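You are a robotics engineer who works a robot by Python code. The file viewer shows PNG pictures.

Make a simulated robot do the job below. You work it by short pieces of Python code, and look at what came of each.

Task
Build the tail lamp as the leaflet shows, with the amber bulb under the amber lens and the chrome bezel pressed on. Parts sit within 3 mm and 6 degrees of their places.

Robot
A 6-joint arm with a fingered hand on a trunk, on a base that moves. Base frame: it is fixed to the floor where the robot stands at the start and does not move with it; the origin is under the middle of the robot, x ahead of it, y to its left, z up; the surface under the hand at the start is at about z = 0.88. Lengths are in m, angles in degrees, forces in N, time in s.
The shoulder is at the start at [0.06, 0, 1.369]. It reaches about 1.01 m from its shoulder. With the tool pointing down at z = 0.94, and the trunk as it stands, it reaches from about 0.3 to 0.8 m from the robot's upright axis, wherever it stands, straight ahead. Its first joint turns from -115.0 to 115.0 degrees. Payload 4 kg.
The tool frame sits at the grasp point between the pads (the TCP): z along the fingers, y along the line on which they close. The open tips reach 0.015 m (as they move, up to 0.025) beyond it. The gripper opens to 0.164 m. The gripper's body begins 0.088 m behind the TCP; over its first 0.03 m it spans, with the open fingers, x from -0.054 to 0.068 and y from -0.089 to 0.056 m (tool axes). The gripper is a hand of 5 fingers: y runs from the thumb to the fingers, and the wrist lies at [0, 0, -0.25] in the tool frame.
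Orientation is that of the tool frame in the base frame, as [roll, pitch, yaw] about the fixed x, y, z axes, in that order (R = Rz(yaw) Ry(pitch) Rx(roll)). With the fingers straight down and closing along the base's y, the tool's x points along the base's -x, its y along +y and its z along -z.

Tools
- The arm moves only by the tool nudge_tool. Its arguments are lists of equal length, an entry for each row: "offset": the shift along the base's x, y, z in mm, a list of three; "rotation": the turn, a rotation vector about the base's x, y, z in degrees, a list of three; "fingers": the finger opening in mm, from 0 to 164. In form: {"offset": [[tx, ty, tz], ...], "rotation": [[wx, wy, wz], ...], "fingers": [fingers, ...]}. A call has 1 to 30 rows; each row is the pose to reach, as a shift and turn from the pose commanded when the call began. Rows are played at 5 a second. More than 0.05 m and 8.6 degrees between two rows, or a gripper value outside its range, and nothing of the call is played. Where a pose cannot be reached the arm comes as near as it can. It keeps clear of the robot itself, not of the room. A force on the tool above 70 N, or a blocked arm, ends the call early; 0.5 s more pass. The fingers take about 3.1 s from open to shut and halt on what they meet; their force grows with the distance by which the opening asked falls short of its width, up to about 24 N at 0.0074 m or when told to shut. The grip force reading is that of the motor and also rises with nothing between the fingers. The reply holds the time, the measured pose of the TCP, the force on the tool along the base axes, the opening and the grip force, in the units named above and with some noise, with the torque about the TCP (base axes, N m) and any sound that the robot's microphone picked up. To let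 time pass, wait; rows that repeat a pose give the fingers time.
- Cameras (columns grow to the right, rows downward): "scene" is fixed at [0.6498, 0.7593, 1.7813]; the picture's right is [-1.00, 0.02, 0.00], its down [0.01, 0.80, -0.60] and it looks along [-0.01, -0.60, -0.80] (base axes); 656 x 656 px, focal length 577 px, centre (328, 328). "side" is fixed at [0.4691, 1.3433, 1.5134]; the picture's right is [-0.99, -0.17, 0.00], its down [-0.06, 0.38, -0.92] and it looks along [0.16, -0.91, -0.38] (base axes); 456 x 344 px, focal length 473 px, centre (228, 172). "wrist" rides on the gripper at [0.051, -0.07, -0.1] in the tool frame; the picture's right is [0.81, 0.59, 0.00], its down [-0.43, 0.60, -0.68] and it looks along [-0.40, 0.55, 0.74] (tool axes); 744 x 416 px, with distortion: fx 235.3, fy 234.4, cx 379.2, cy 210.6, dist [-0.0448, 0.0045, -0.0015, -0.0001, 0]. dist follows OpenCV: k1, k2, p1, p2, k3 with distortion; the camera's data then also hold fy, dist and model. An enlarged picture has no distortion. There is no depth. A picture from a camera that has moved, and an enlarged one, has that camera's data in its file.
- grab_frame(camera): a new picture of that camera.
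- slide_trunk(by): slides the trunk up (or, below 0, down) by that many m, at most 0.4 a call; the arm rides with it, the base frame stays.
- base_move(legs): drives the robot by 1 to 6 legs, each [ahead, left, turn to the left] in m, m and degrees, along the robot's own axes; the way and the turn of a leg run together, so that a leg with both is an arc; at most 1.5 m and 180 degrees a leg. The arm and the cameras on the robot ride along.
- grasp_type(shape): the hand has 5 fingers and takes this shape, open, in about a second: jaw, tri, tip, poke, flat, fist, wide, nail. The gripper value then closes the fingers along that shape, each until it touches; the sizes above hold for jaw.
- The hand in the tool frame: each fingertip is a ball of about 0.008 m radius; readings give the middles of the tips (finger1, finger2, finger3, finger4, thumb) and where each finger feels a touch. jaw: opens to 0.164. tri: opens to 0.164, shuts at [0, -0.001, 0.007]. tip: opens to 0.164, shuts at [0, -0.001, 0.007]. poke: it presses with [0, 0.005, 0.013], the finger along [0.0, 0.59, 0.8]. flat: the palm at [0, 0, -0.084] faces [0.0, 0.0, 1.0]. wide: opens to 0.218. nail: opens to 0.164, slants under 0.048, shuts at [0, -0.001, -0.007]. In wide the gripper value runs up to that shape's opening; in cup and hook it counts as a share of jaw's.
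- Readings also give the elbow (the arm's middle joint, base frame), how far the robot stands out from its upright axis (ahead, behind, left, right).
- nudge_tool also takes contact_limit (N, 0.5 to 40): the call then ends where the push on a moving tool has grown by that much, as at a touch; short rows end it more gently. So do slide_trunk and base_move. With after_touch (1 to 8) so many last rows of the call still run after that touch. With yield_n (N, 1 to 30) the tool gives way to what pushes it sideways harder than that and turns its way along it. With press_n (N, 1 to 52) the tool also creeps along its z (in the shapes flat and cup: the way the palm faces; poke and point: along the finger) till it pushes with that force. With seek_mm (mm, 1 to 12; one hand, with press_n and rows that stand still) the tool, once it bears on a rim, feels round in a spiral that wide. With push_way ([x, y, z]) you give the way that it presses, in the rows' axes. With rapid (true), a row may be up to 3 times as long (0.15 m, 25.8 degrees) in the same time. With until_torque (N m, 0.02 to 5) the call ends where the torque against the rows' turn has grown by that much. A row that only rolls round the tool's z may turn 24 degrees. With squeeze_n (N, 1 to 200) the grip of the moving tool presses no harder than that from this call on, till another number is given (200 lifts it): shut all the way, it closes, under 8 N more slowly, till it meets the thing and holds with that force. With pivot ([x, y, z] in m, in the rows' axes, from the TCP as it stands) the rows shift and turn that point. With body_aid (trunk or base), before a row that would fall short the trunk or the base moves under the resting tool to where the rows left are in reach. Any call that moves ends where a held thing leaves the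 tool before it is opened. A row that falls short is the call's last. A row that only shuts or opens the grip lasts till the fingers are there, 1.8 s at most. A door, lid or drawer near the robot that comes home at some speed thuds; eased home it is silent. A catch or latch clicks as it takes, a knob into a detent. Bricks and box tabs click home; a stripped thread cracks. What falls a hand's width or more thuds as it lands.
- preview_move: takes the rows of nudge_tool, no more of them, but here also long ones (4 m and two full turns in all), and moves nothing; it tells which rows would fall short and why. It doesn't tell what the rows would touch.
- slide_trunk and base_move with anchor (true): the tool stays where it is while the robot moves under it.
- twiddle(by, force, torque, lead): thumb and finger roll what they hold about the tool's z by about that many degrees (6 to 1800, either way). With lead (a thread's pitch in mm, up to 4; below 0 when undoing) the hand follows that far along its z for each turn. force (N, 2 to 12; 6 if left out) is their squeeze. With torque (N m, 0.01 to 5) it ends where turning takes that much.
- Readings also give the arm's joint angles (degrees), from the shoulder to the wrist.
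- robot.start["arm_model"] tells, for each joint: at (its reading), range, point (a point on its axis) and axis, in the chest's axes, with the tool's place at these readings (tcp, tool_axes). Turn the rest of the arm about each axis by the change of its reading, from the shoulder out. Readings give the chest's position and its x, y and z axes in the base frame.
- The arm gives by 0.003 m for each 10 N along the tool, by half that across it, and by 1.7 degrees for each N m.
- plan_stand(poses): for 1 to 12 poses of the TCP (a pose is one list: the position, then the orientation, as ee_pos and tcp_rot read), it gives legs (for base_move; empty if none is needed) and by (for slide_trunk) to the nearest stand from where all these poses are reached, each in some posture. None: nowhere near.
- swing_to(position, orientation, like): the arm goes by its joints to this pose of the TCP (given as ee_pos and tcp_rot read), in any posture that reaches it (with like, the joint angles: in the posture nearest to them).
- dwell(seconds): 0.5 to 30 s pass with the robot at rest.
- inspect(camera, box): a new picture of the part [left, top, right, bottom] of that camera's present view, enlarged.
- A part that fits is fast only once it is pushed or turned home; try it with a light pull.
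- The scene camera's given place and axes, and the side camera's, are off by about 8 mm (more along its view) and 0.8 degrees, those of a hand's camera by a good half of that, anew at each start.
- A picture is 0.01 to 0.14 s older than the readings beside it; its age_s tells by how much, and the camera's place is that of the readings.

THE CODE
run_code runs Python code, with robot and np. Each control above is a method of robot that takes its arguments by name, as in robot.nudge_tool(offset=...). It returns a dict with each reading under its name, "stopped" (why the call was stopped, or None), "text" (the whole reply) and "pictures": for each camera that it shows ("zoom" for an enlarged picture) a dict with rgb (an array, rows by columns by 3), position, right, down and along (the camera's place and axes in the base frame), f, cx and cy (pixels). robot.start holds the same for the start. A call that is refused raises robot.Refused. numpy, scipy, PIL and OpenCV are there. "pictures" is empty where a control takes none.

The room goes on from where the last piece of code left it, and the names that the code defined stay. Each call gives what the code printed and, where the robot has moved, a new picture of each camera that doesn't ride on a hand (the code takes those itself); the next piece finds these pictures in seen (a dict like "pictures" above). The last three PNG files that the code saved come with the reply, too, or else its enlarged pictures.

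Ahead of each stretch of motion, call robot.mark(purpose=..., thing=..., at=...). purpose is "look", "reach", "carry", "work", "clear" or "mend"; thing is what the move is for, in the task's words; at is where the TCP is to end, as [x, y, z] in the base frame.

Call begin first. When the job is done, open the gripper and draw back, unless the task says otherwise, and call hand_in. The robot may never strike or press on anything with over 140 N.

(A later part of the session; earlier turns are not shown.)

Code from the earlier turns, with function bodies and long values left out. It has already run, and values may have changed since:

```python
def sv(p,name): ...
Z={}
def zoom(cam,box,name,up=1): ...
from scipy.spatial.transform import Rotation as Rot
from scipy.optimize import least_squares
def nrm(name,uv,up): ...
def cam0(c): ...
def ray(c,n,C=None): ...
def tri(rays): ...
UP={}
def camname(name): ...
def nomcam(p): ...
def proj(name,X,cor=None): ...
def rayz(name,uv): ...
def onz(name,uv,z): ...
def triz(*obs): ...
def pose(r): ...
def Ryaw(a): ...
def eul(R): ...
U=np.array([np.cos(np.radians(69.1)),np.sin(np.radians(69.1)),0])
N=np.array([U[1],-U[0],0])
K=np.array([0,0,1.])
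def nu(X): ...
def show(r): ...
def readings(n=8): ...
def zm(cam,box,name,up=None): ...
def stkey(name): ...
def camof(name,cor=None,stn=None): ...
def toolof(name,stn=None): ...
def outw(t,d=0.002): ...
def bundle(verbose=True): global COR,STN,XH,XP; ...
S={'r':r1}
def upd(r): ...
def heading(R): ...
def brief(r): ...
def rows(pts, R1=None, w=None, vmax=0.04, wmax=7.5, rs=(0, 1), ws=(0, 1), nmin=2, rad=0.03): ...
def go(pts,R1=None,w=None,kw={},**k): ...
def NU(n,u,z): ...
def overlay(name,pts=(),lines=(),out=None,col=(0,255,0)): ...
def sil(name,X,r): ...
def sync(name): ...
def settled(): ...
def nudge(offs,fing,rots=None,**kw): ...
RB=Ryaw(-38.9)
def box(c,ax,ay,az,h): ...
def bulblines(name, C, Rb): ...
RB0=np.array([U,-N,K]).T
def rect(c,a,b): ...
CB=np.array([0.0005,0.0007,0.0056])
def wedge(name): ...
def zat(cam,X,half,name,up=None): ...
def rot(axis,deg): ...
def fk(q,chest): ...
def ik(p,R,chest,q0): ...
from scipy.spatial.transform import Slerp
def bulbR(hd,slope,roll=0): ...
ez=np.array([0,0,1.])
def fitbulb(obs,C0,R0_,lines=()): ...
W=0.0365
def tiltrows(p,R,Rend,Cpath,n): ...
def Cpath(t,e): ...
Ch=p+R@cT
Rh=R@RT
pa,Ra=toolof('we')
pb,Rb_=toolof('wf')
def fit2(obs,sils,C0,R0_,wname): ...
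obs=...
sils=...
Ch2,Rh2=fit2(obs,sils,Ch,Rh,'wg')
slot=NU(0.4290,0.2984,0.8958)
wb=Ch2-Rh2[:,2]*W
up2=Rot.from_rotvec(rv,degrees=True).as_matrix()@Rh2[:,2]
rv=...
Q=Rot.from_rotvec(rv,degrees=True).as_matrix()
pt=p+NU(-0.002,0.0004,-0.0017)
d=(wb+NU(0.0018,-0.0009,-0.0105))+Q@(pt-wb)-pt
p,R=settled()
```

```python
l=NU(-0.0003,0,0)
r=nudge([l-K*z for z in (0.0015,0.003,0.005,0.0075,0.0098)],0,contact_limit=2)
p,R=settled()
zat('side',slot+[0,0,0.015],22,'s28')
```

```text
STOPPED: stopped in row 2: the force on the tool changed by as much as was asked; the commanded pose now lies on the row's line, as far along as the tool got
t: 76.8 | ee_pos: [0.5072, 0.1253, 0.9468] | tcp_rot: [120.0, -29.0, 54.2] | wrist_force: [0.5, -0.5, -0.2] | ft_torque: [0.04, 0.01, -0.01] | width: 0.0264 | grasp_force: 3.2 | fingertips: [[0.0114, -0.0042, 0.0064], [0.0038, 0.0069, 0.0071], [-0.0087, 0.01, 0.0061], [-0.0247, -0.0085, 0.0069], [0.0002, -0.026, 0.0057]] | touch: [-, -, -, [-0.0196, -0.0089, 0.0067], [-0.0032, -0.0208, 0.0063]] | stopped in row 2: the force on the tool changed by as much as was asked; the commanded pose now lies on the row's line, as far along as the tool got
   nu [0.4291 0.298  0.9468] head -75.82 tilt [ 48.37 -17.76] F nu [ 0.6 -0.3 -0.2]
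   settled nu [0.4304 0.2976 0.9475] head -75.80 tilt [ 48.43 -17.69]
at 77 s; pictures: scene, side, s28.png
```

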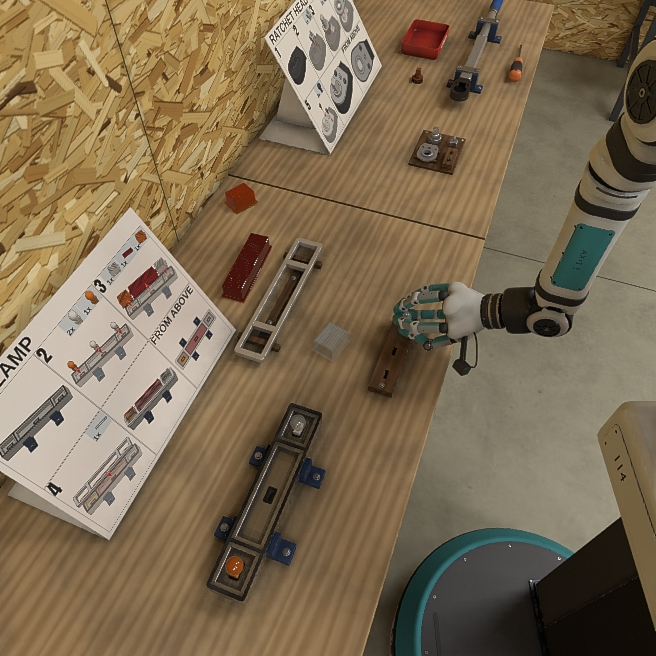

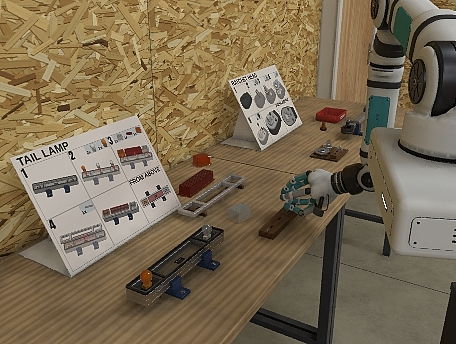

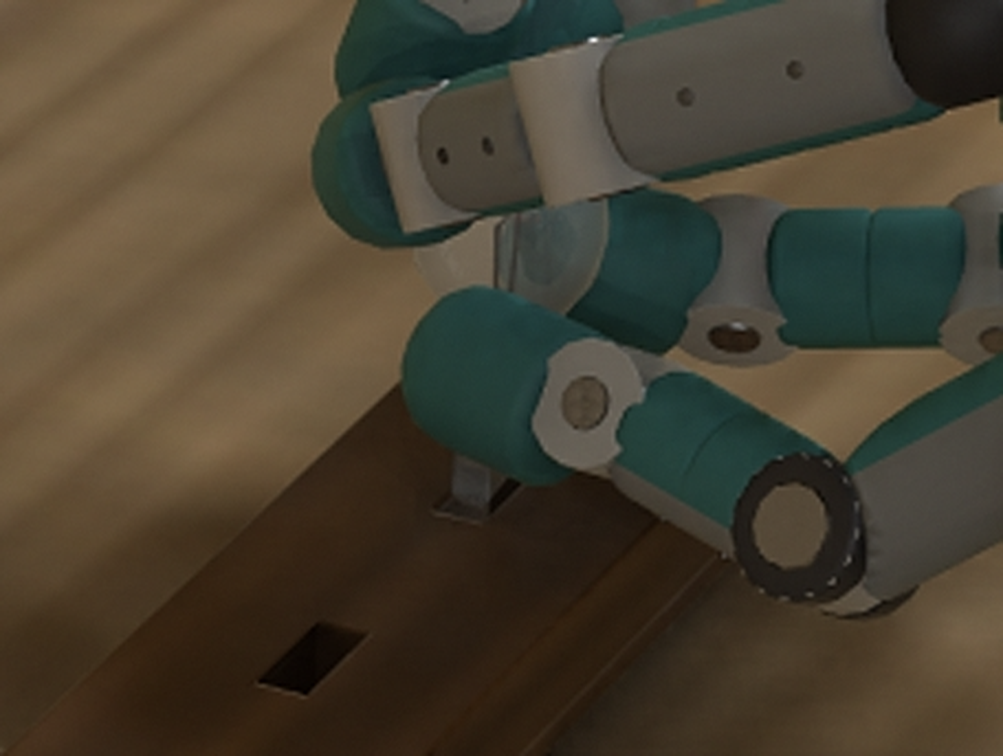

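```python
zat('side',slot+[0,0,0.010],16,'s29'); zm('wrist',[280,140,400,240],'wh')
overlay('s29',[],[rect(slot,0.009,0.0035)],out='s29_o')
```

```text
at 77 s; pictures: s29.png, wh.png, s29_o.png
```

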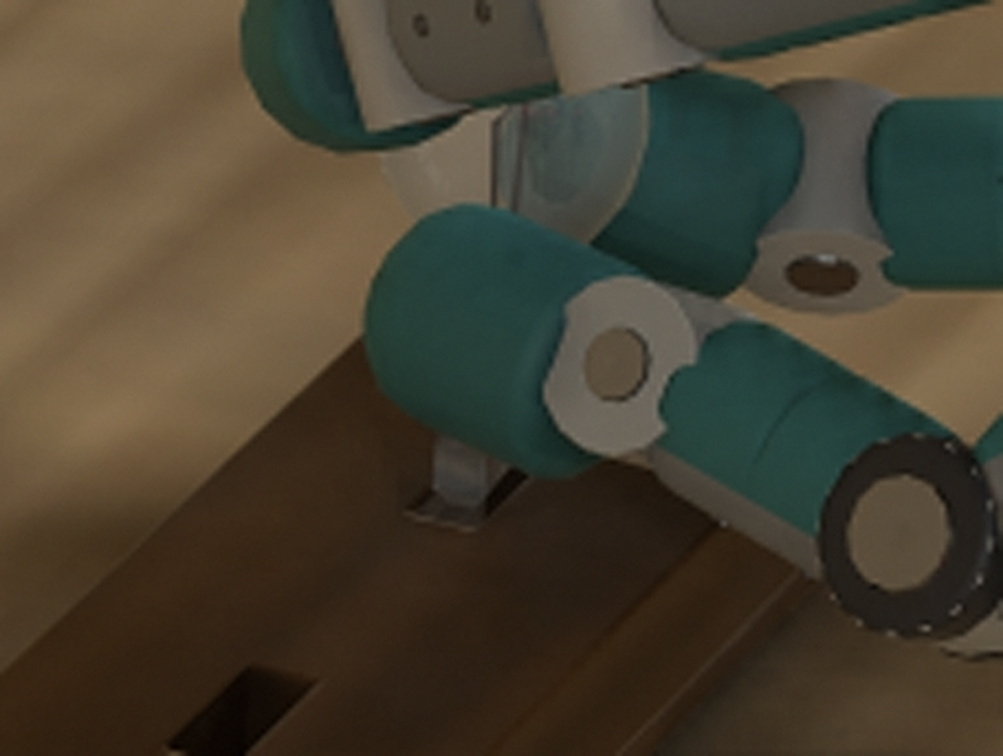

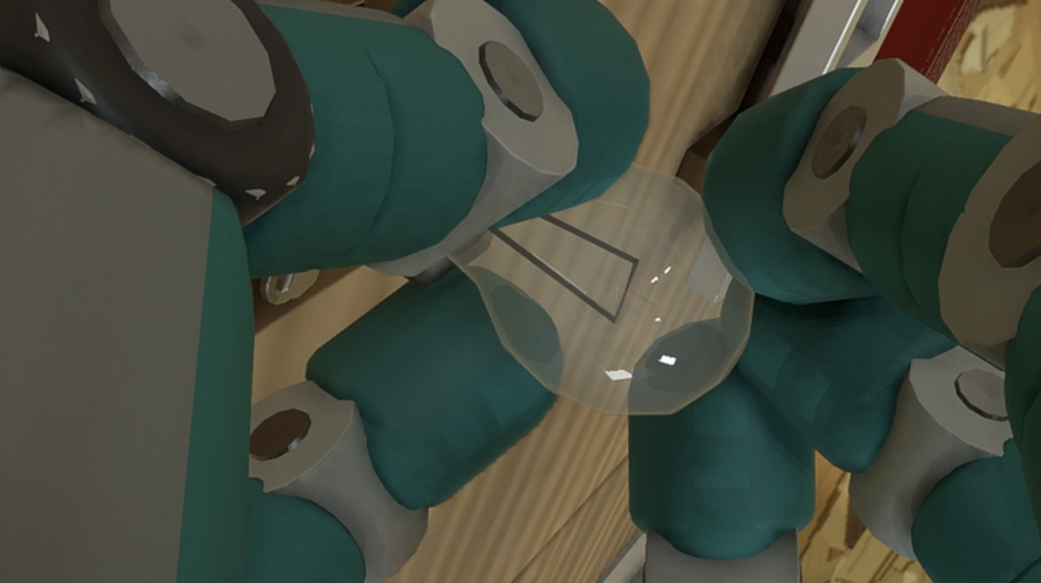

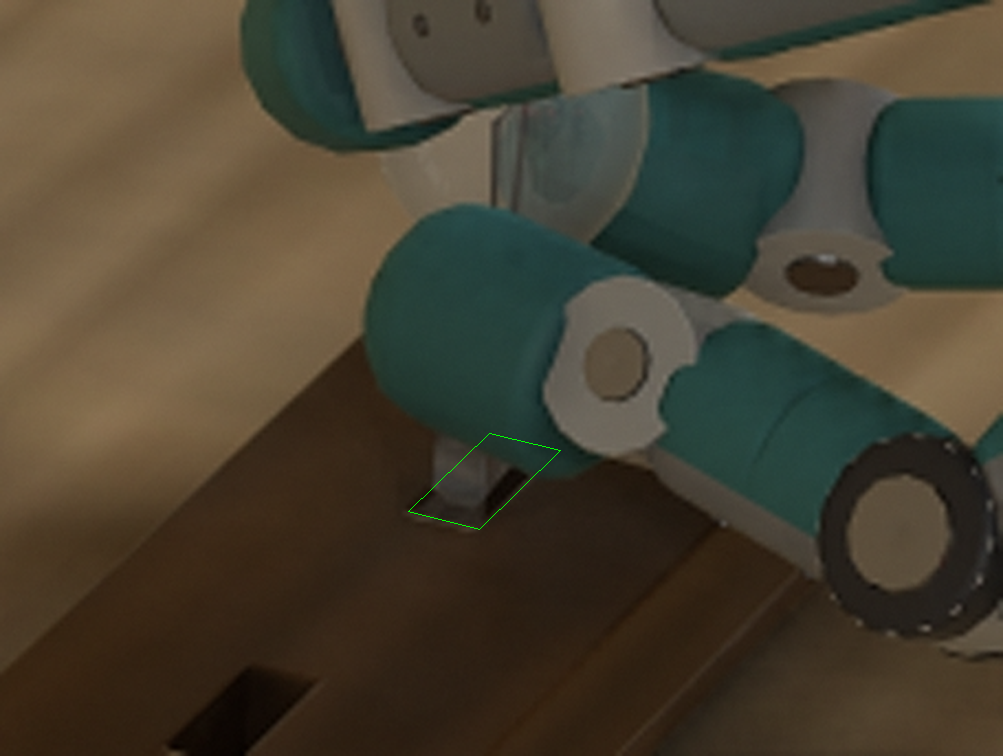

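```python
l=NU(0.0002,0.0024,0)
r=nudge([l*0.6+K*0.0004,l,l-K*0.0015,l-K*0.0035,l-K*0.006,l-K*0.0085],0,contact_limit=2.5)
p,R=settled()
zat('side',slot+[0,0,0.010],16,'s30')
```

```text
t: 78.4 | ee_pos: [0.5099, 0.1269, 0.9381] | tcp_rot: [120.0, -28.9, 54.3] | wrist_force: [-1.3, -0.1, -0.7] | ft_torque: [0.01, 0.02, 0.02] | width: 0.0265 | grasp_force: 3.4 | fingertips: [[0.0114, -0.0042, 0.0064], [0.0038, 0.0069, 0.0071], [-0.0087, 0.01, 0.0061], [-0.0247, -0.0085, 0.0069], [0.0002, -0.026, 0.0057]] | touch: [-, -, -, [-0.019, -0.009, 0.0066], [-0.0029, -0.021, 0.006]]
   nu [0.4311 0.3005 0.9381] head -75.63 tilt [ 48.37 -17.71] F nu [-1.2 -0.6 -0.7]
   settled nu [0.4297 0.301  0.9404] head -75.73 tilt [ 48.47 -17.58]
at 78 s; pictures: scene, side, s30.png
```

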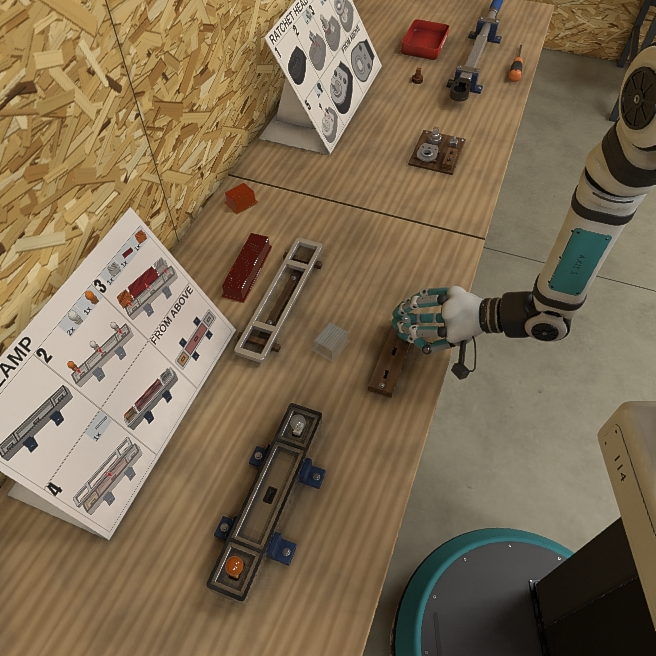

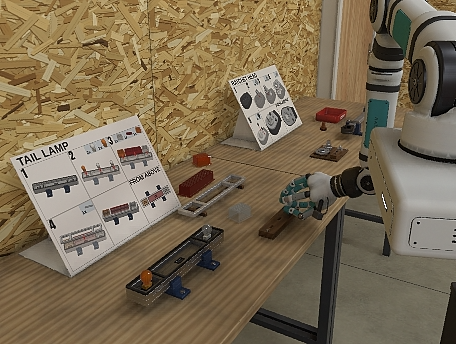

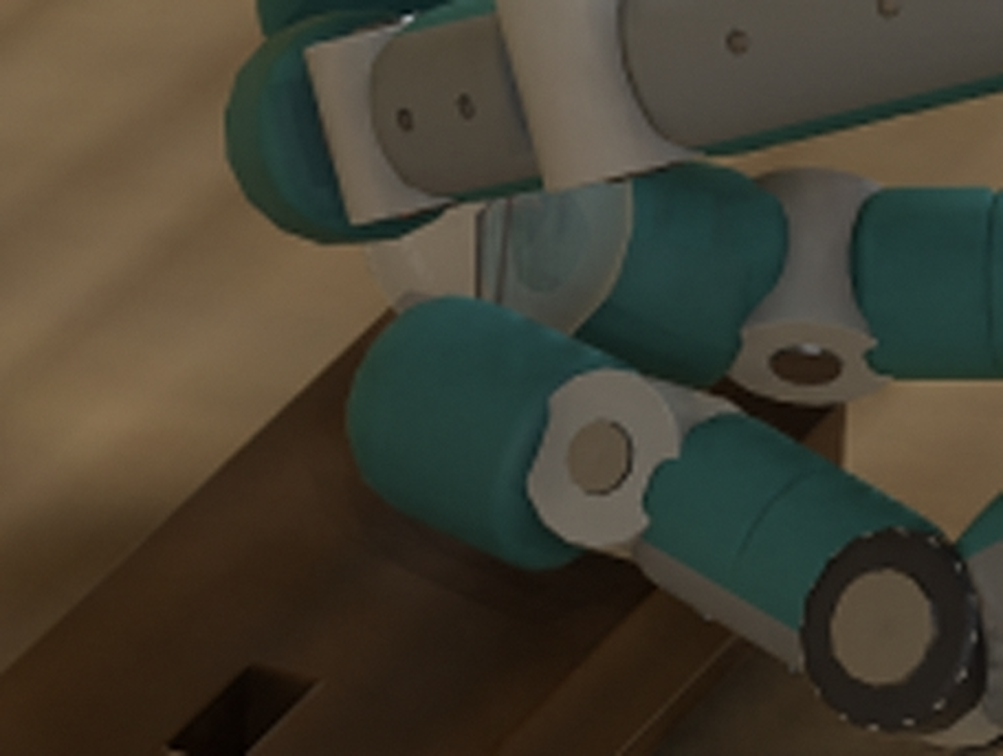

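```python
r=nudge([-K*0.001,-K*0.001],[40,48])
p,R=settled()
r=nudge([-R[:,2]*0.008,-R[:,2]*0.02,-R[:,2]*0.034],48,contact_limit=3)
p,R=settled()
zat('side',slot+[0,0,0.022],22,'s31'); zat('scene',slot+[0,0,0.02],30,'c31')
```

```text
t: 80.2 | ee_pos: [0.5091, 0.1273, 0.9359] | tcp_rot: [120.0, -29.0, 54.3] | wrist_force: [0.5, -0.4, 0.0] | ft_torque: [-0.01, -0.01, -0.03] | width: 0.0508 | grasp_force: 5.3 | fingertips: [[0.0283, -0.0086, 0.0062], [0.0171, 0.0235, 0.0062], [-0.0186, 0.0242, 0.006], [-0.0291, -0.0093, 0.0058], [-0.0002, -0.0331, 0.0058]]
   nu [0.4302 0.3005 0.9359] head -75.72 tilt [ 48.4  -17.68] F nu [ 0.6 -0.2  0. ]
   settled nu [0.4302 0.3002 0.9375] head -75.60 tilt [ 48.36 -17.71]
t: 82.5 | ee_pos: [0.4808, 0.1389, 0.9528] | tcp_rot: [119.9, -29.0, 54.2] | wrist_force: [0.2, -0.4, 0.6] | ft_torque: [-0.01, 0.05, -0.02] | width: 0.048 | grasp_force: 0.0 | fingertips: [[0.03, -0.0101, 0.0061], [0.019, 0.0253, 0.0055], [-0.0195, 0.0265, 0.007], [-0.0293, -0.0099, 0.0064], [0.0001, -0.0327, 0.0062]]
   nu [0.3996 0.3013 0.9528] head -75.93 tilt [ 48.38 -17.82] F nu [ 0.3 -0.3  0.6]
   settled nu [0.4013 0.3013 0.9536] head -75.68 tilt [ 48.47 -17.6 ]
at 83 s; pictures: scene, side, s31.png, c31.png
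```

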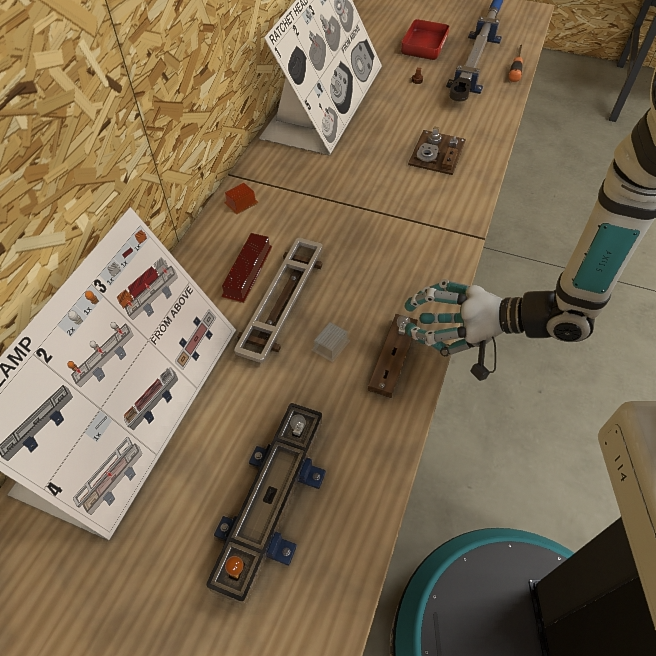

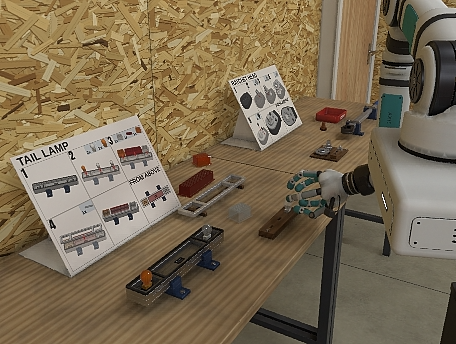

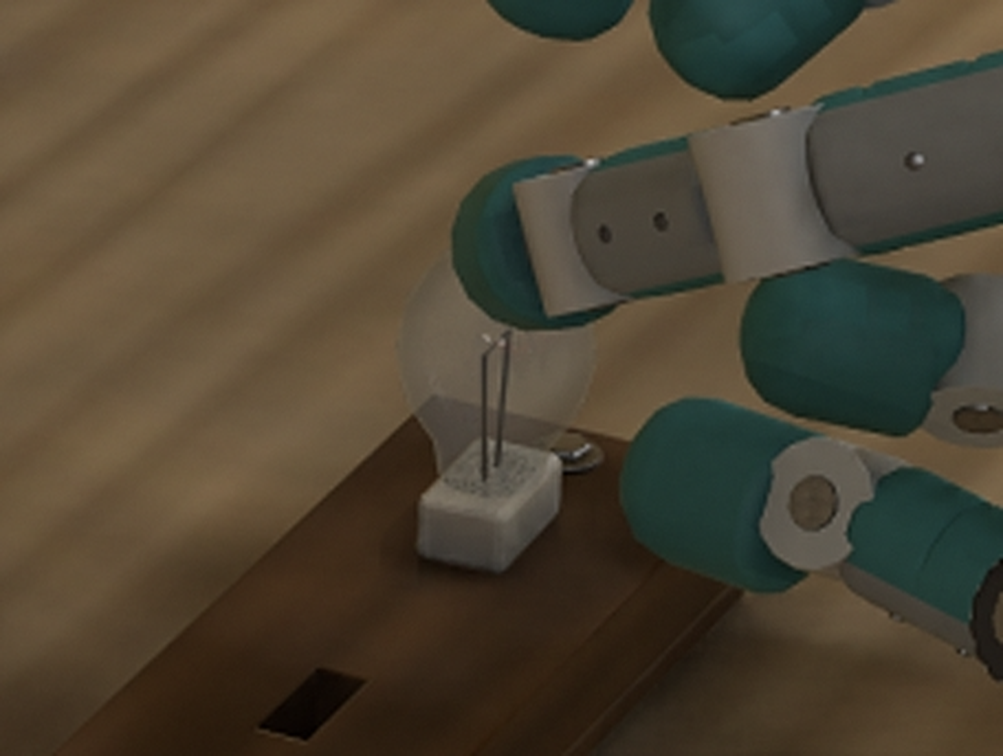

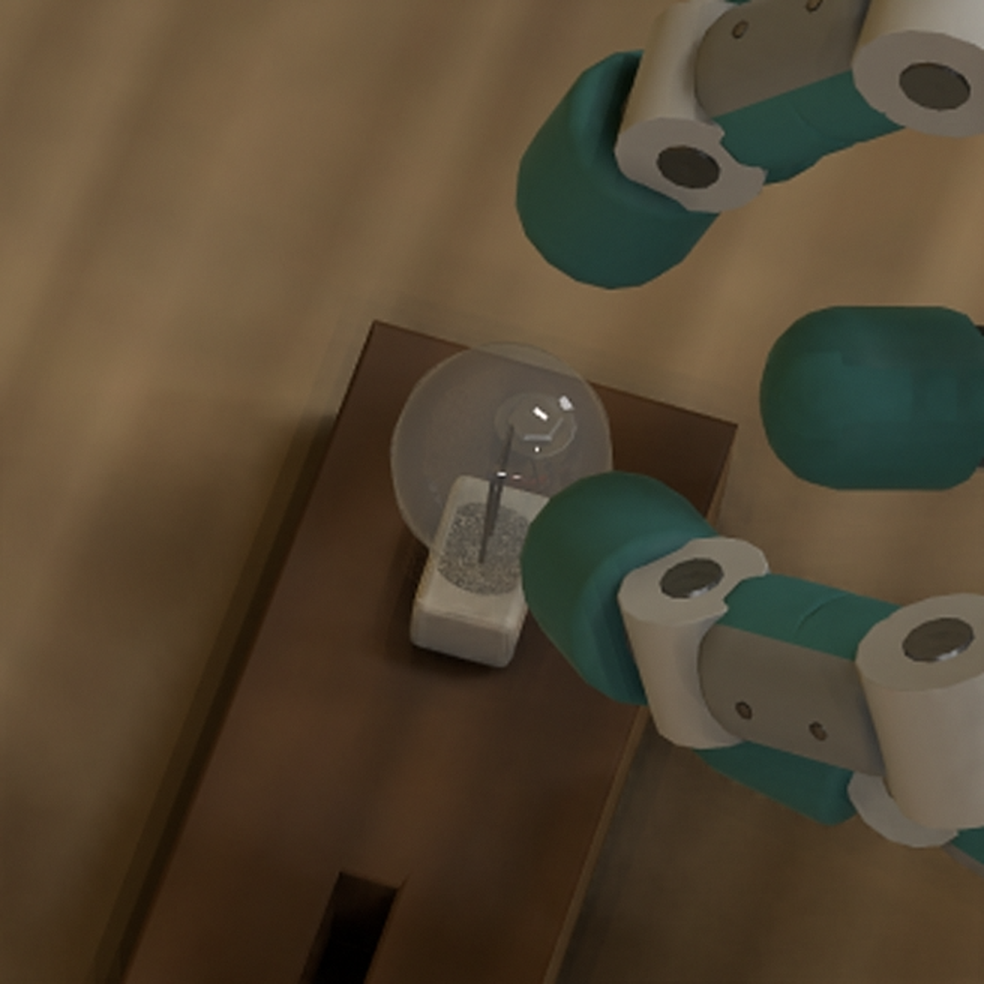

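```python
obs=[('s31',(497,345),(0,0,0)),('c31',(501,452),(0,0,0)),('s31',(511,333),(-0.0038,0,-0.0008)),('s31',(484,355),(0.0038,0,-0.0008)),('c31',(511,426),(-0.0038,0,-0.0008)),
('s31',(416,556),(0.0096,-0.0055,-0.0265)),('s31',(502,576),(0.0096,0.0055,-0.0265)),('s31',(562,508),(-0.0096,0.0055,-0.0265)),('c31',(409,643),(0.0096,-0.0055,-0.0265)),('c31',(509,670),(0.0096,0.0055,-0.0265)),('c31',(456,473),(-0.0096,-0.0055,-0.0187))]
Cb,Rbb=fitbulb(obs,XP['b3'],RB0); print(nu(Cb),np.degrees(nu(Rbb[:,0])),np.degrees(nu(Rbb[:,2])))
robot.mark(purpose='reach',thing='clear bulb',at=(Cb+[0,0,0.0067]).tolist())
cT=R.T@(Cb-p); c0=cT.copy(); print(c0)
sl=Slerp([0,1],Rot.from_matrix([R,RB])); n=18; t=np.arange(1,n+1)/n; a=0.2
e=np.where(t<a,t*t/(2*a),np.where(t>1-a,1-a-(1-t)**2/(2*a),t-a/2))/(1-a)
offs=[];rots=[]
for ei in e:
    Ri=sl(ei).as_matrix(); ci=c0*(1-ei)+np.array([0,0,0.034])*ei+ez*0.008*np.sin(np.pi*ei)
    offs.append(Cb-Ri@ci-p); rots.append(Rot.from_matrix(Ri@R.T).as_rotvec(degrees=True))
r=nudge(offs,np.linspace(48,37,n),rots=rots); print(r['joint angles'])
p,R=settled()
zm('wrist',[320,120,450,260],'wi'); overlay('wi',[Cb],[sil('wi',Cb,0.0124)])
print('glass in tool',R.T@(Cb-p))
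```

```text
res mm [ 0.04 -0.48  0.04 -0.07 -0.31  0.26  0.2   0.47 -0.24  0.44  0.44 -0.23  0.02 -0.43 -0.34  0.34  0.25 -0.03 -0.43 -0.33  0.34  0.05]
[0.4288 0.299  0.9228] [-1.9993 57.2605  0.214 ] [ 0.3849 -0.2007 57.2941]
[-0.0108 -0.0118  0.0381]
t: 87.2 | ee_pos: [0.5065, 0.125, 0.9547] | tcp_rot: [-179.8, 0.0, 51.0] | wrist_force: [-0.4, 0.0, 0.6] | ft_torque: [-0.02, -0.03, -0.01] | width: 0.0382 | grasp_force: 0.0 | fingertips: [[0.0262, -0.0099, 0.007], [0.0164, 0.0219, 0.0056], [-0.0157, 0.022, 0.0072], [-0.0263, -0.0087, 0.0077], [-0.0001, -0.027, 0.0069]]
   nu [0.4286 0.2975 0.9547] head -39.00 tilt [-0.16  0.13] F nu [-0.4 -0.1  0.6]
[60.5, 53.4, 0.0, 99.4, -0.4, 27.2, -21.3]
   settled nu [0.4271 0.297  0.9549] head -39.07 tilt [-0.19  0.1 ]
glass in tool [0.0025 0.0011 0.0321]
at 87 s; pictures: scene, side, wi.png
```

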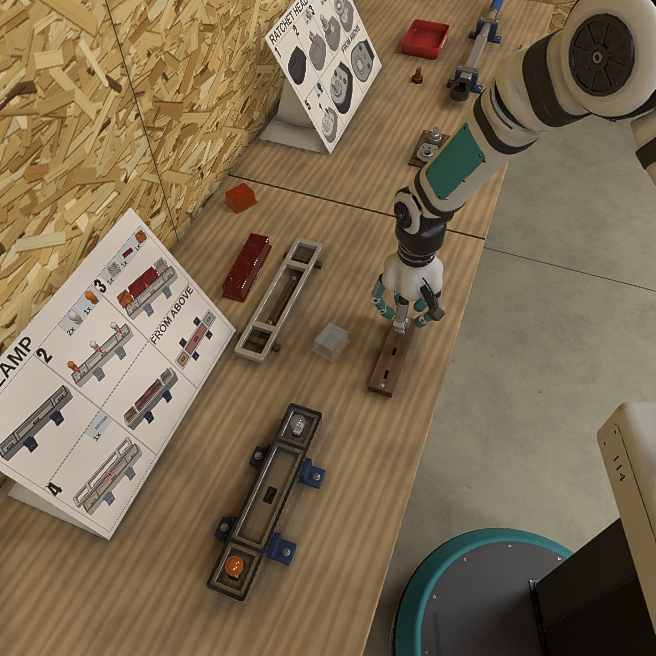

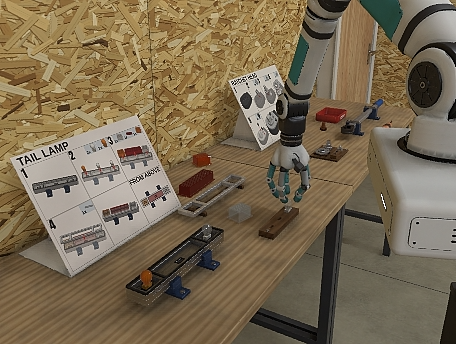

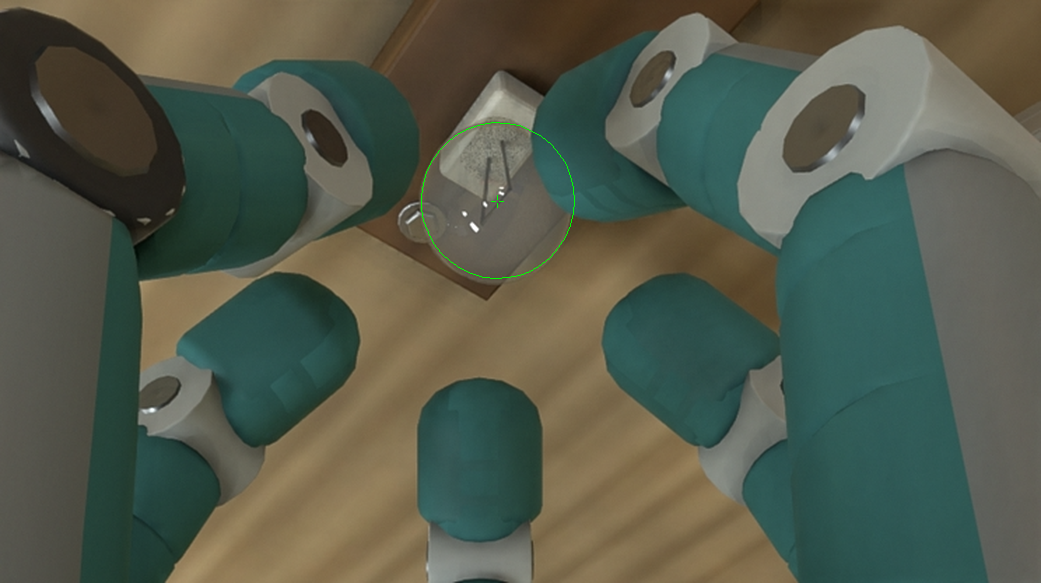

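```python
d=R@np.array([0.0016,0.0010,0.0250])
r=nudge([d*[0.7,0.7,0.3],d*[1,1,0.65],d*[1,1,0.9],d],36,contact_limit=4)
p,R=settled()
zm('wrist',[320,150,450,260],'wj'); print('glass in tool',R.T@(Cb-p))
```

```text
t: 88.6 | ee_pos: [0.5067, 0.1273, 0.9303] | tcp_rot: [-179.8, 0.0, 51.0] | wrist_force: [0.3, 0.2, -0.4] | ft_torque: [0.0, 0.04, 0.03] | width: 0.0377 | grasp_force: 0.0 | fingertips: [[0.0239, -0.0085, 0.0066], [0.0153, 0.021, 0.0062], [-0.0156, 0.0207, 0.0059], [-0.0241, -0.0081, 0.0058], [0.0001, -0.0263, 0.0065]]
   nu [0.4279 0.2997 0.9303] head -39.00 tilt [-0.16  0.13] F nu [ 0.2  0.3 -0.4]
   settled nu [0.4303 0.298  0.9289] head -39.03 tilt [-0.17  0.05]
glass in tool [ 0.0005 -0.0016  0.0061]
at 89 s; pictures: scene, side, wj.png
```

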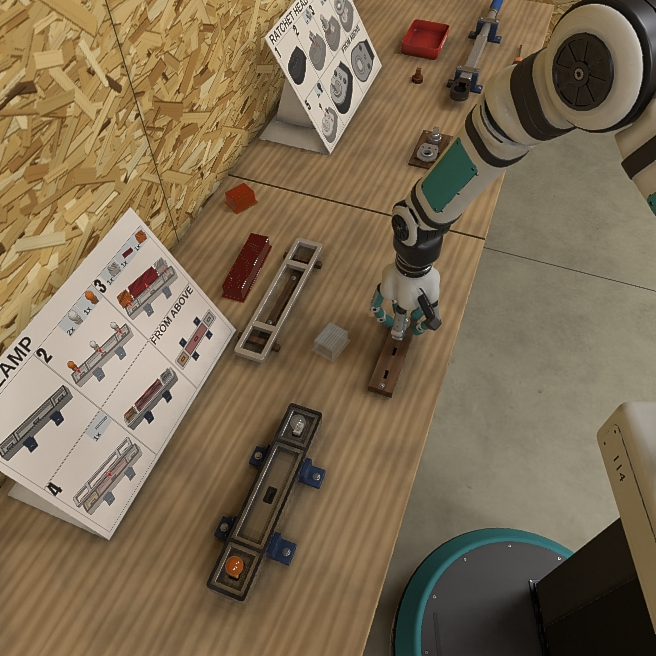

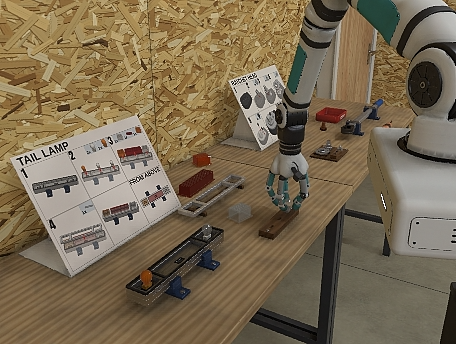

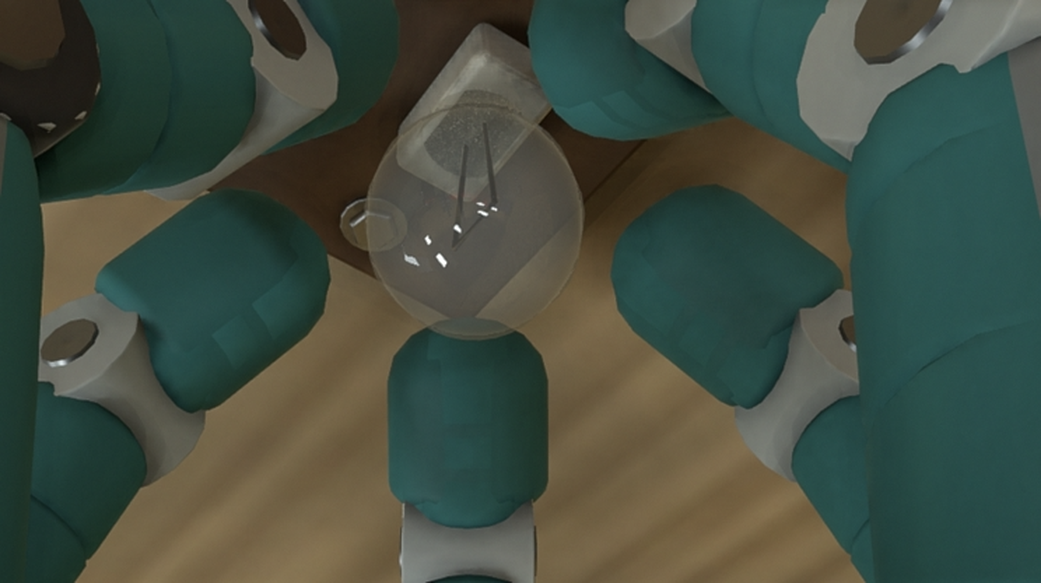

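```python
r=nudge([[0,0,0]]*3,[0,0,0],squeeze_n=5)
zm('wrist',[320,150,450,260],'wk')
ok=r['grasp_force']>3.5 and 0.018<r['width']<0.022
print(ok)
if ok:
    robot.mark(purpose='carry',thing='clear bulb',at=(XP['sockS']+[0,0,0.033]).tolist())
    S['p']=Cb+[0,0,0.0066]; S['R']=RB
    r=nudge([K*0.004,K*0.012],0)
    a=S['p'].copy(); a[2]=1.008; b=XP['sockS'].copy(); b[2]=1.008; c=b.copy(); c[2]=0.968
    if not r['stopped']: r=go([a,b,c],Ryaw(-40.4),0,vmax=0.03,rad=0.022)
    p,R=settled()
    zm('wrist',[335,120,435,235],'wl')
    zat('side',XP['sockS']+[0,0,0.022],22,'s32')
    for nm in ['s32','wl']: overlay(nm,[],bulblines(nm,p+R@CB,RB0)+[rect(XP['sockS'],0.008,0.003)],out=nm+'_o')
    print(nu(wedge('wl')-XP['sockS'])*1000)
```

```text
t: 90.3 | ee_pos: [0.5066, 0.1275, 0.9304] | tcp_rot: [-179.8, 0.0, 51.0] | wrist_force: [-0.1, 0.2, -0.1] | mean force: [0.06, 0.08, 0.39] | ft_torque: [-0.02, -0.01, 0.0] | width: 0.0214 | grasp_force: 3.8 | fingertips: [[0.0179, -0.0066, 0.0061], [0.0107, 0.0149, 0.0068], [-0.0115, 0.0145, 0.0058], [-0.0174, -0.0057, 0.0055], [-0.0004, -0.0186, 0.0059]] | touch: [[0.0116, -0.0038, 0.0065], [0.0064, 0.0104, 0.0058], [-0.0078, 0.0098, 0.0062], [-0.011, -0.0031, 0.0065], [0.0006, -0.0125, 0.0072]]
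   nu [0.4278 0.2998 0.9304] head -39.00 tilt [-0.16  0.13] F nu [-0.2  0.2 -0.1]
True
t: 91.2 | ee_pos: [0.5061, 0.127, 0.9422] | tcp_rot: [-179.9, 0.1, 51.0] | wrist_force: [1.0, 0.6, 0.4] | ft_torque: [0.03, 0.03, 0.0] | width: 0.0214 | grasp_force: 4.8 | fingertips: [[0.0179, -0.0066, 0.0061], [0.0113, 0.0149, 0.0069], [-0.0115, 0.0145, 0.0058], [-0.0174, -0.0057, 0.0055], [-0.0006, -0.0182, 0.0068]] | touch: [[0.0123, -0.0044, 0.0061], [0.007, 0.0092, 0.0063], [-0.0075, 0.0103, 0.0066], [-0.012, -0.0027, 0.006], [-0.0003, -0.0117, 0.0067]]
   nu [0.4275 0.2992 0.9422] head -39.00 tilt [-0.14 -0.01] F nu [0.7 0.9 0.4]
t: 95.9 | ee_pos: [0.7371, 0.4496, 0.9696] | tcp_rot: [-179.9, 0.1, 49.6] | wrist_force: [-0.1, -0.1, 0.6] | ft_torque: [-0.01, -0.02, -0.03] | width: 0.0214 | grasp_force: 5.3 | fingertips: [[0.0179, -0.0066, 0.0061], [0.0113, 0.0149, 0.0069], [-0.0115, 0.0145, 0.0058], [-0.0174, -0.0057, 0.0055], [0.0002, -0.0177, 0.0065]] | touch: [[0.0118, -0.0033, 0.0063], [0.0071, 0.0108, 0.0058], [-0.008, 0.0099, 0.0059], [-0.012, -0.0031, 0.0059], [0.0016, -0.0117, 0.0077]]
   nu [0.5282 0.683  0.9696] head -40.40 tilt [-0.14 -0.01] F nu [-0.1 -0.1  0.6]
   rows 20 err mm [-0.6  2.9  1.6]
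   settled nu [0.5294 0.6804 0.9683] head -40.54 tilt [-0.34  0.06]
[ 0.1277  0.0946 11.7846]
at 96 s; pictures: scene, side, s32.png, s32_o.png, wl_o.png
```

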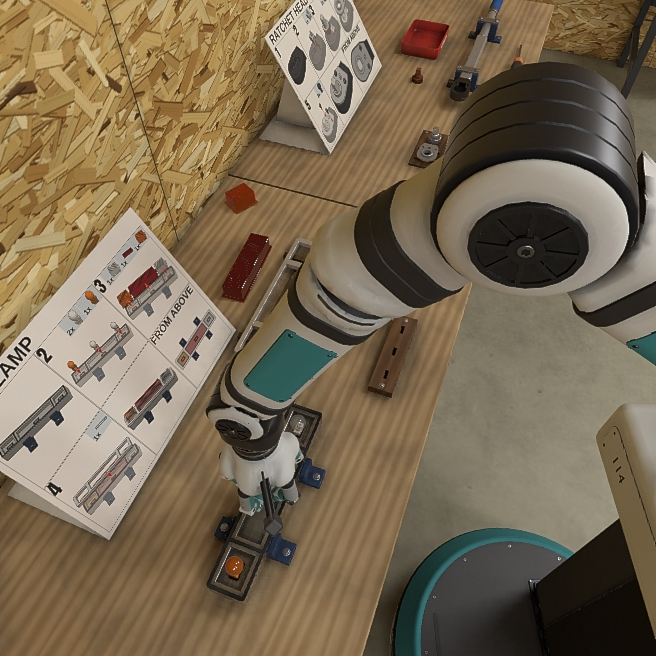

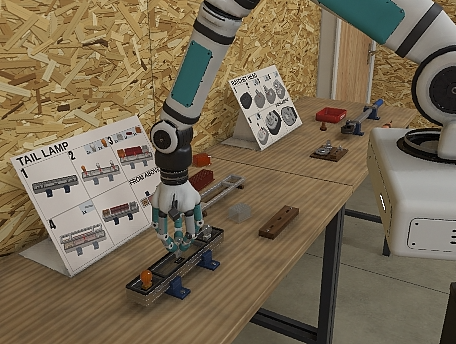

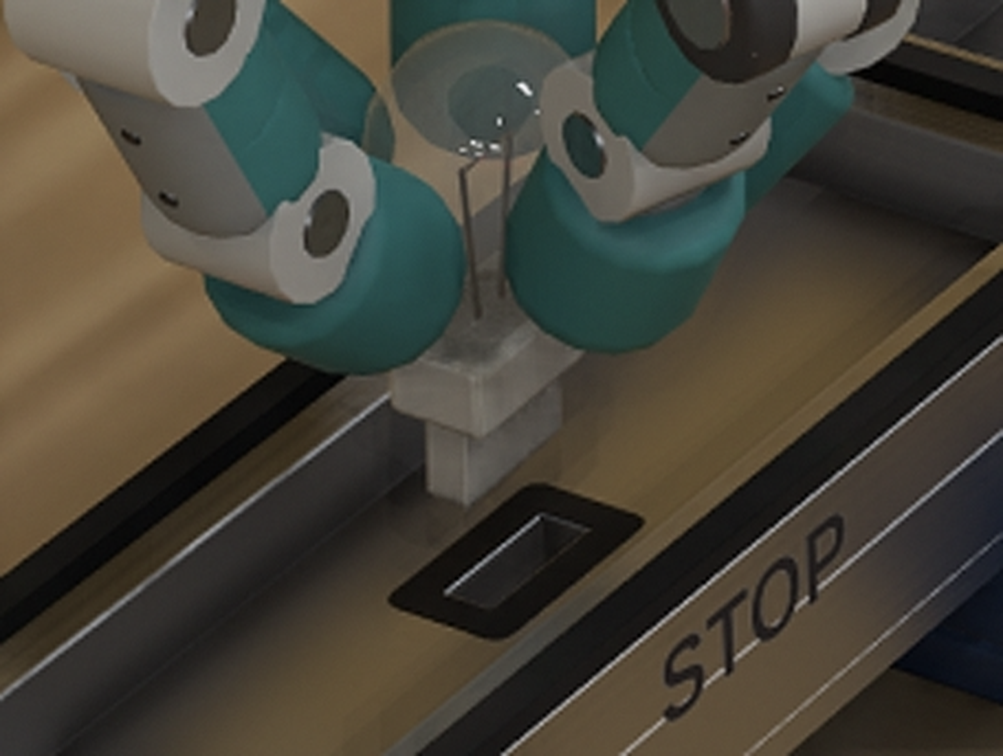

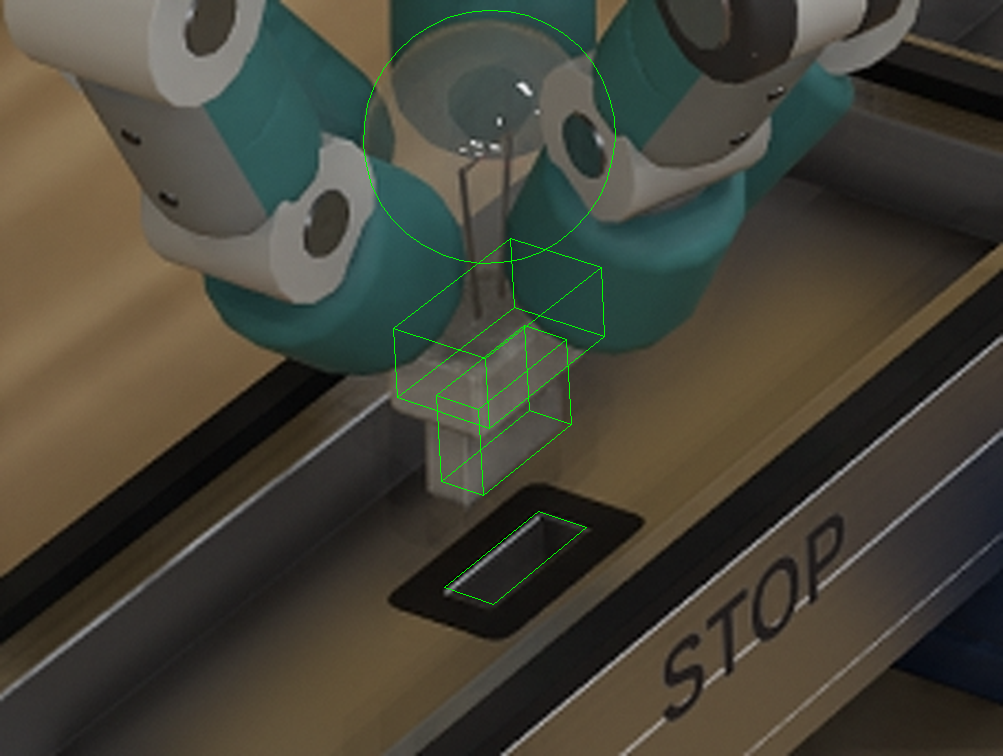

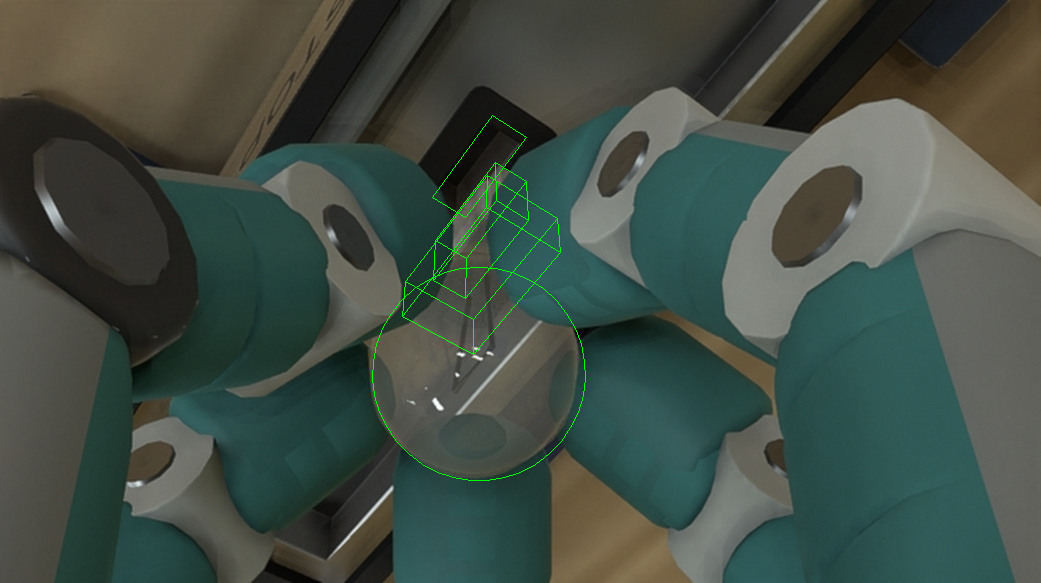

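```python
e=NU(-0.0008,-0.0009,-0.0096)
r=nudge([e*[0.7,0.7,0.45],e],0,contact_limit=2)
p,R=settled()
zm('wrist',[335,120,435,235],'wm'); zat('side',XP['sockS']+[0,0,0.012],18,'s33')
print('wedge-slot',nu(wedge('wm')-XP['sockS'])*1000)
```

```text
t: 97.6 | ee_pos: [0.7364, 0.4477, 0.9593] | tcp_rot: [-179.9, 0.2, 49.5] | wrist_force: [-0.3, -0.4, -0.4] | ft_torque: [0.0, -0.01, 0.01] | width: 0.0213 | grasp_force: 5.1 | fingertips: [[0.0179, -0.0066, 0.0061], [0.0099, 0.0142, 0.0061], [-0.0115, 0.0145, 0.0058], [-0.0174, -0.0057, 0.0055], [0.0002, -0.0177, 0.0065]] | touch: [[0.0121, -0.0045, 0.0061], [0.007, 0.01, 0.0065], [-0.0075, 0.01, 0.0062], [-0.0116, -0.0037, 0.0063], [-0.0002, -0.0127, 0.0075]]
   nu [0.5282 0.6809 0.9593] head -40.50 tilt [-0.21 -0.09] F nu [-0.1 -0.5 -0.4]
   settled nu [0.529  0.6803 0.9587] head -40.62 tilt [-0.29 -0.03]
wedge-slot [-0.1282 -0.0587  2.2337]
at 98 s; pictures: scene, side, wm.png, s33.png
```

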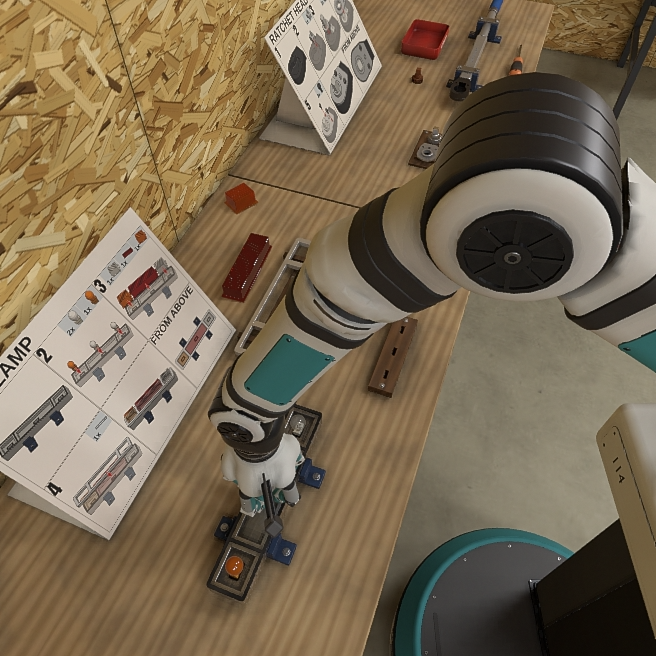

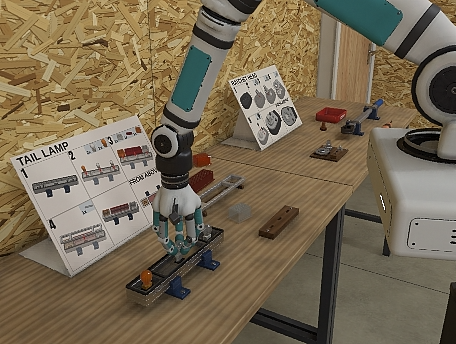

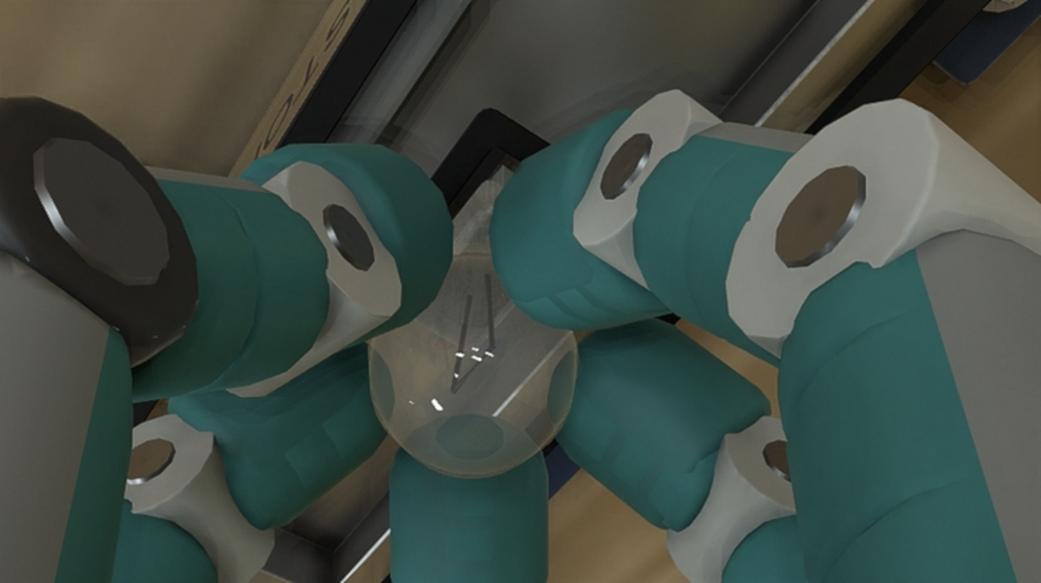

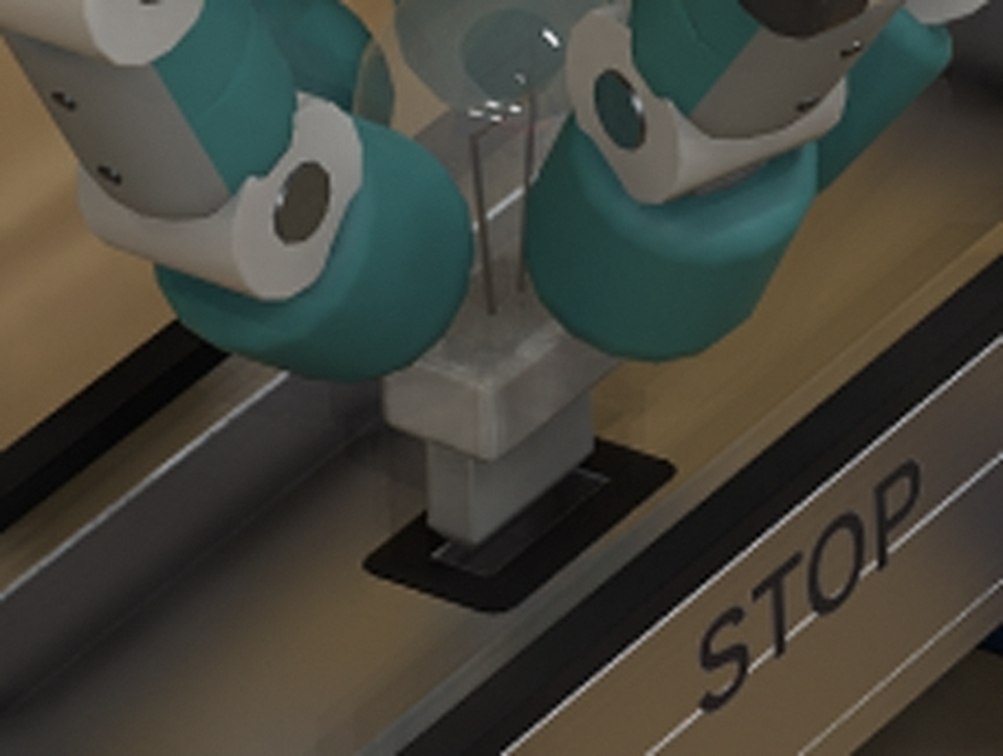

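```python
robot.mark(purpose='work',thing='clear bulb',at=(XP['sockS']+[0,0,0.033]).tolist())
l=NU(-0.0005,-0.0003,0)
r=nudge([l-K*z for z in (0.001,0.003,0.005,0.008,0.011,0.0135)],0,contact_limit=3)
settled()
zat('side',XP['sockS']+[0,0,0.012],18,'s34')
if 'snap' in r['text']:
    r=nudge([K*0.001,K*0.002],0,contact_limit=3); zat('side',XP['sockS']+[0,0,0.012],18,'s35')
```

```text
STOPPED: stopped in row 6: the force on the tool changed by as much as was asked; the commanded pose now lies on the row's line, as far along as the tool got
t: 99.4 | ee_pos: [0.7369, 0.4478, 0.9487] | tcp_rot: [-179.7, 0.3, 49.4] | wrist_force: [0.1, 1.2, -1.7] | ft_torque: [0.03, 0.02, -0.01] | width: 0.0216 | grasp_force: 5.1 | fingertips: [[0.0179, -0.0066, 0.0061], [0.0116, 0.0159, 0.0064], [-0.0115, 0.0145, 0.0058], [-0.0174, -0.0057, 0.0055], [-0.0001, -0.0168, 0.0064]] | touch: [[0.0114, -0.0033, 0.0059], [0.0082, 0.0103, 0.0063], [-0.008, 0.0099, 0.0061], [-0.0113, -0.003, 0.0058], [-0.0001, -0.0116, 0.0062]] | heard: snap | stopped in row 6: the force on the tool changed by as much as was asked; the commanded pose now lies on the row's line, as far along as the tool got
   nu [0.5287 0.6812 0.9487] head -40.60 tilt [-0.42 -0.03] F nu [-0.3  1.2 -1.7]
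   settled nu [0.5293 0.6803 0.948 ] head -40.57 tilt [-0.43 -0.03]
STOPPED: stopped in row 2: the force on the tool changed by as much as was asked; the commanded pose now lies on the row's line, as far along as the tool got
t: 100.4 | ee_pos: [0.7368, 0.4478, 0.9487] | tcp_rot: [-179.8, 0.3, 49.4] | wrist_force: [0.7, 0.4, -0.8] | ft_torque: [0.03, 0.03, -0.03] | width: 0.0216 | grasp_force: 4.9 | fingertips: [[0.0179, -0.0066, 0.0061], [0.0116, 0.0159, 0.0064], [-0.0115, 0.0145, 0.0058], [-0.0175, -0.0044, 0.0059], [-0.0001, -0.0168, 0.0064]] | touch: [[0.0123, -0.0042, 0.006], [0.008, 0.0097, 0.0059], [-0.0087, 0.0095, 0.0056], [-0.011, -0.0033, 0.006], [-0.0004, -0.0122, 0.006]] | stopped in row 2: the force on the tool changed by as much as was asked; the commanded pose now lies on the row's line, as far along as the tool got
   nu [0.5286 0.6812 0.9487] head -40.60 tilt [-0.35 -0.1 ] F nu [ 0.5  0.6 -0.8]
at 100 s; pictures: scene, side, s34.png, s35.png
```

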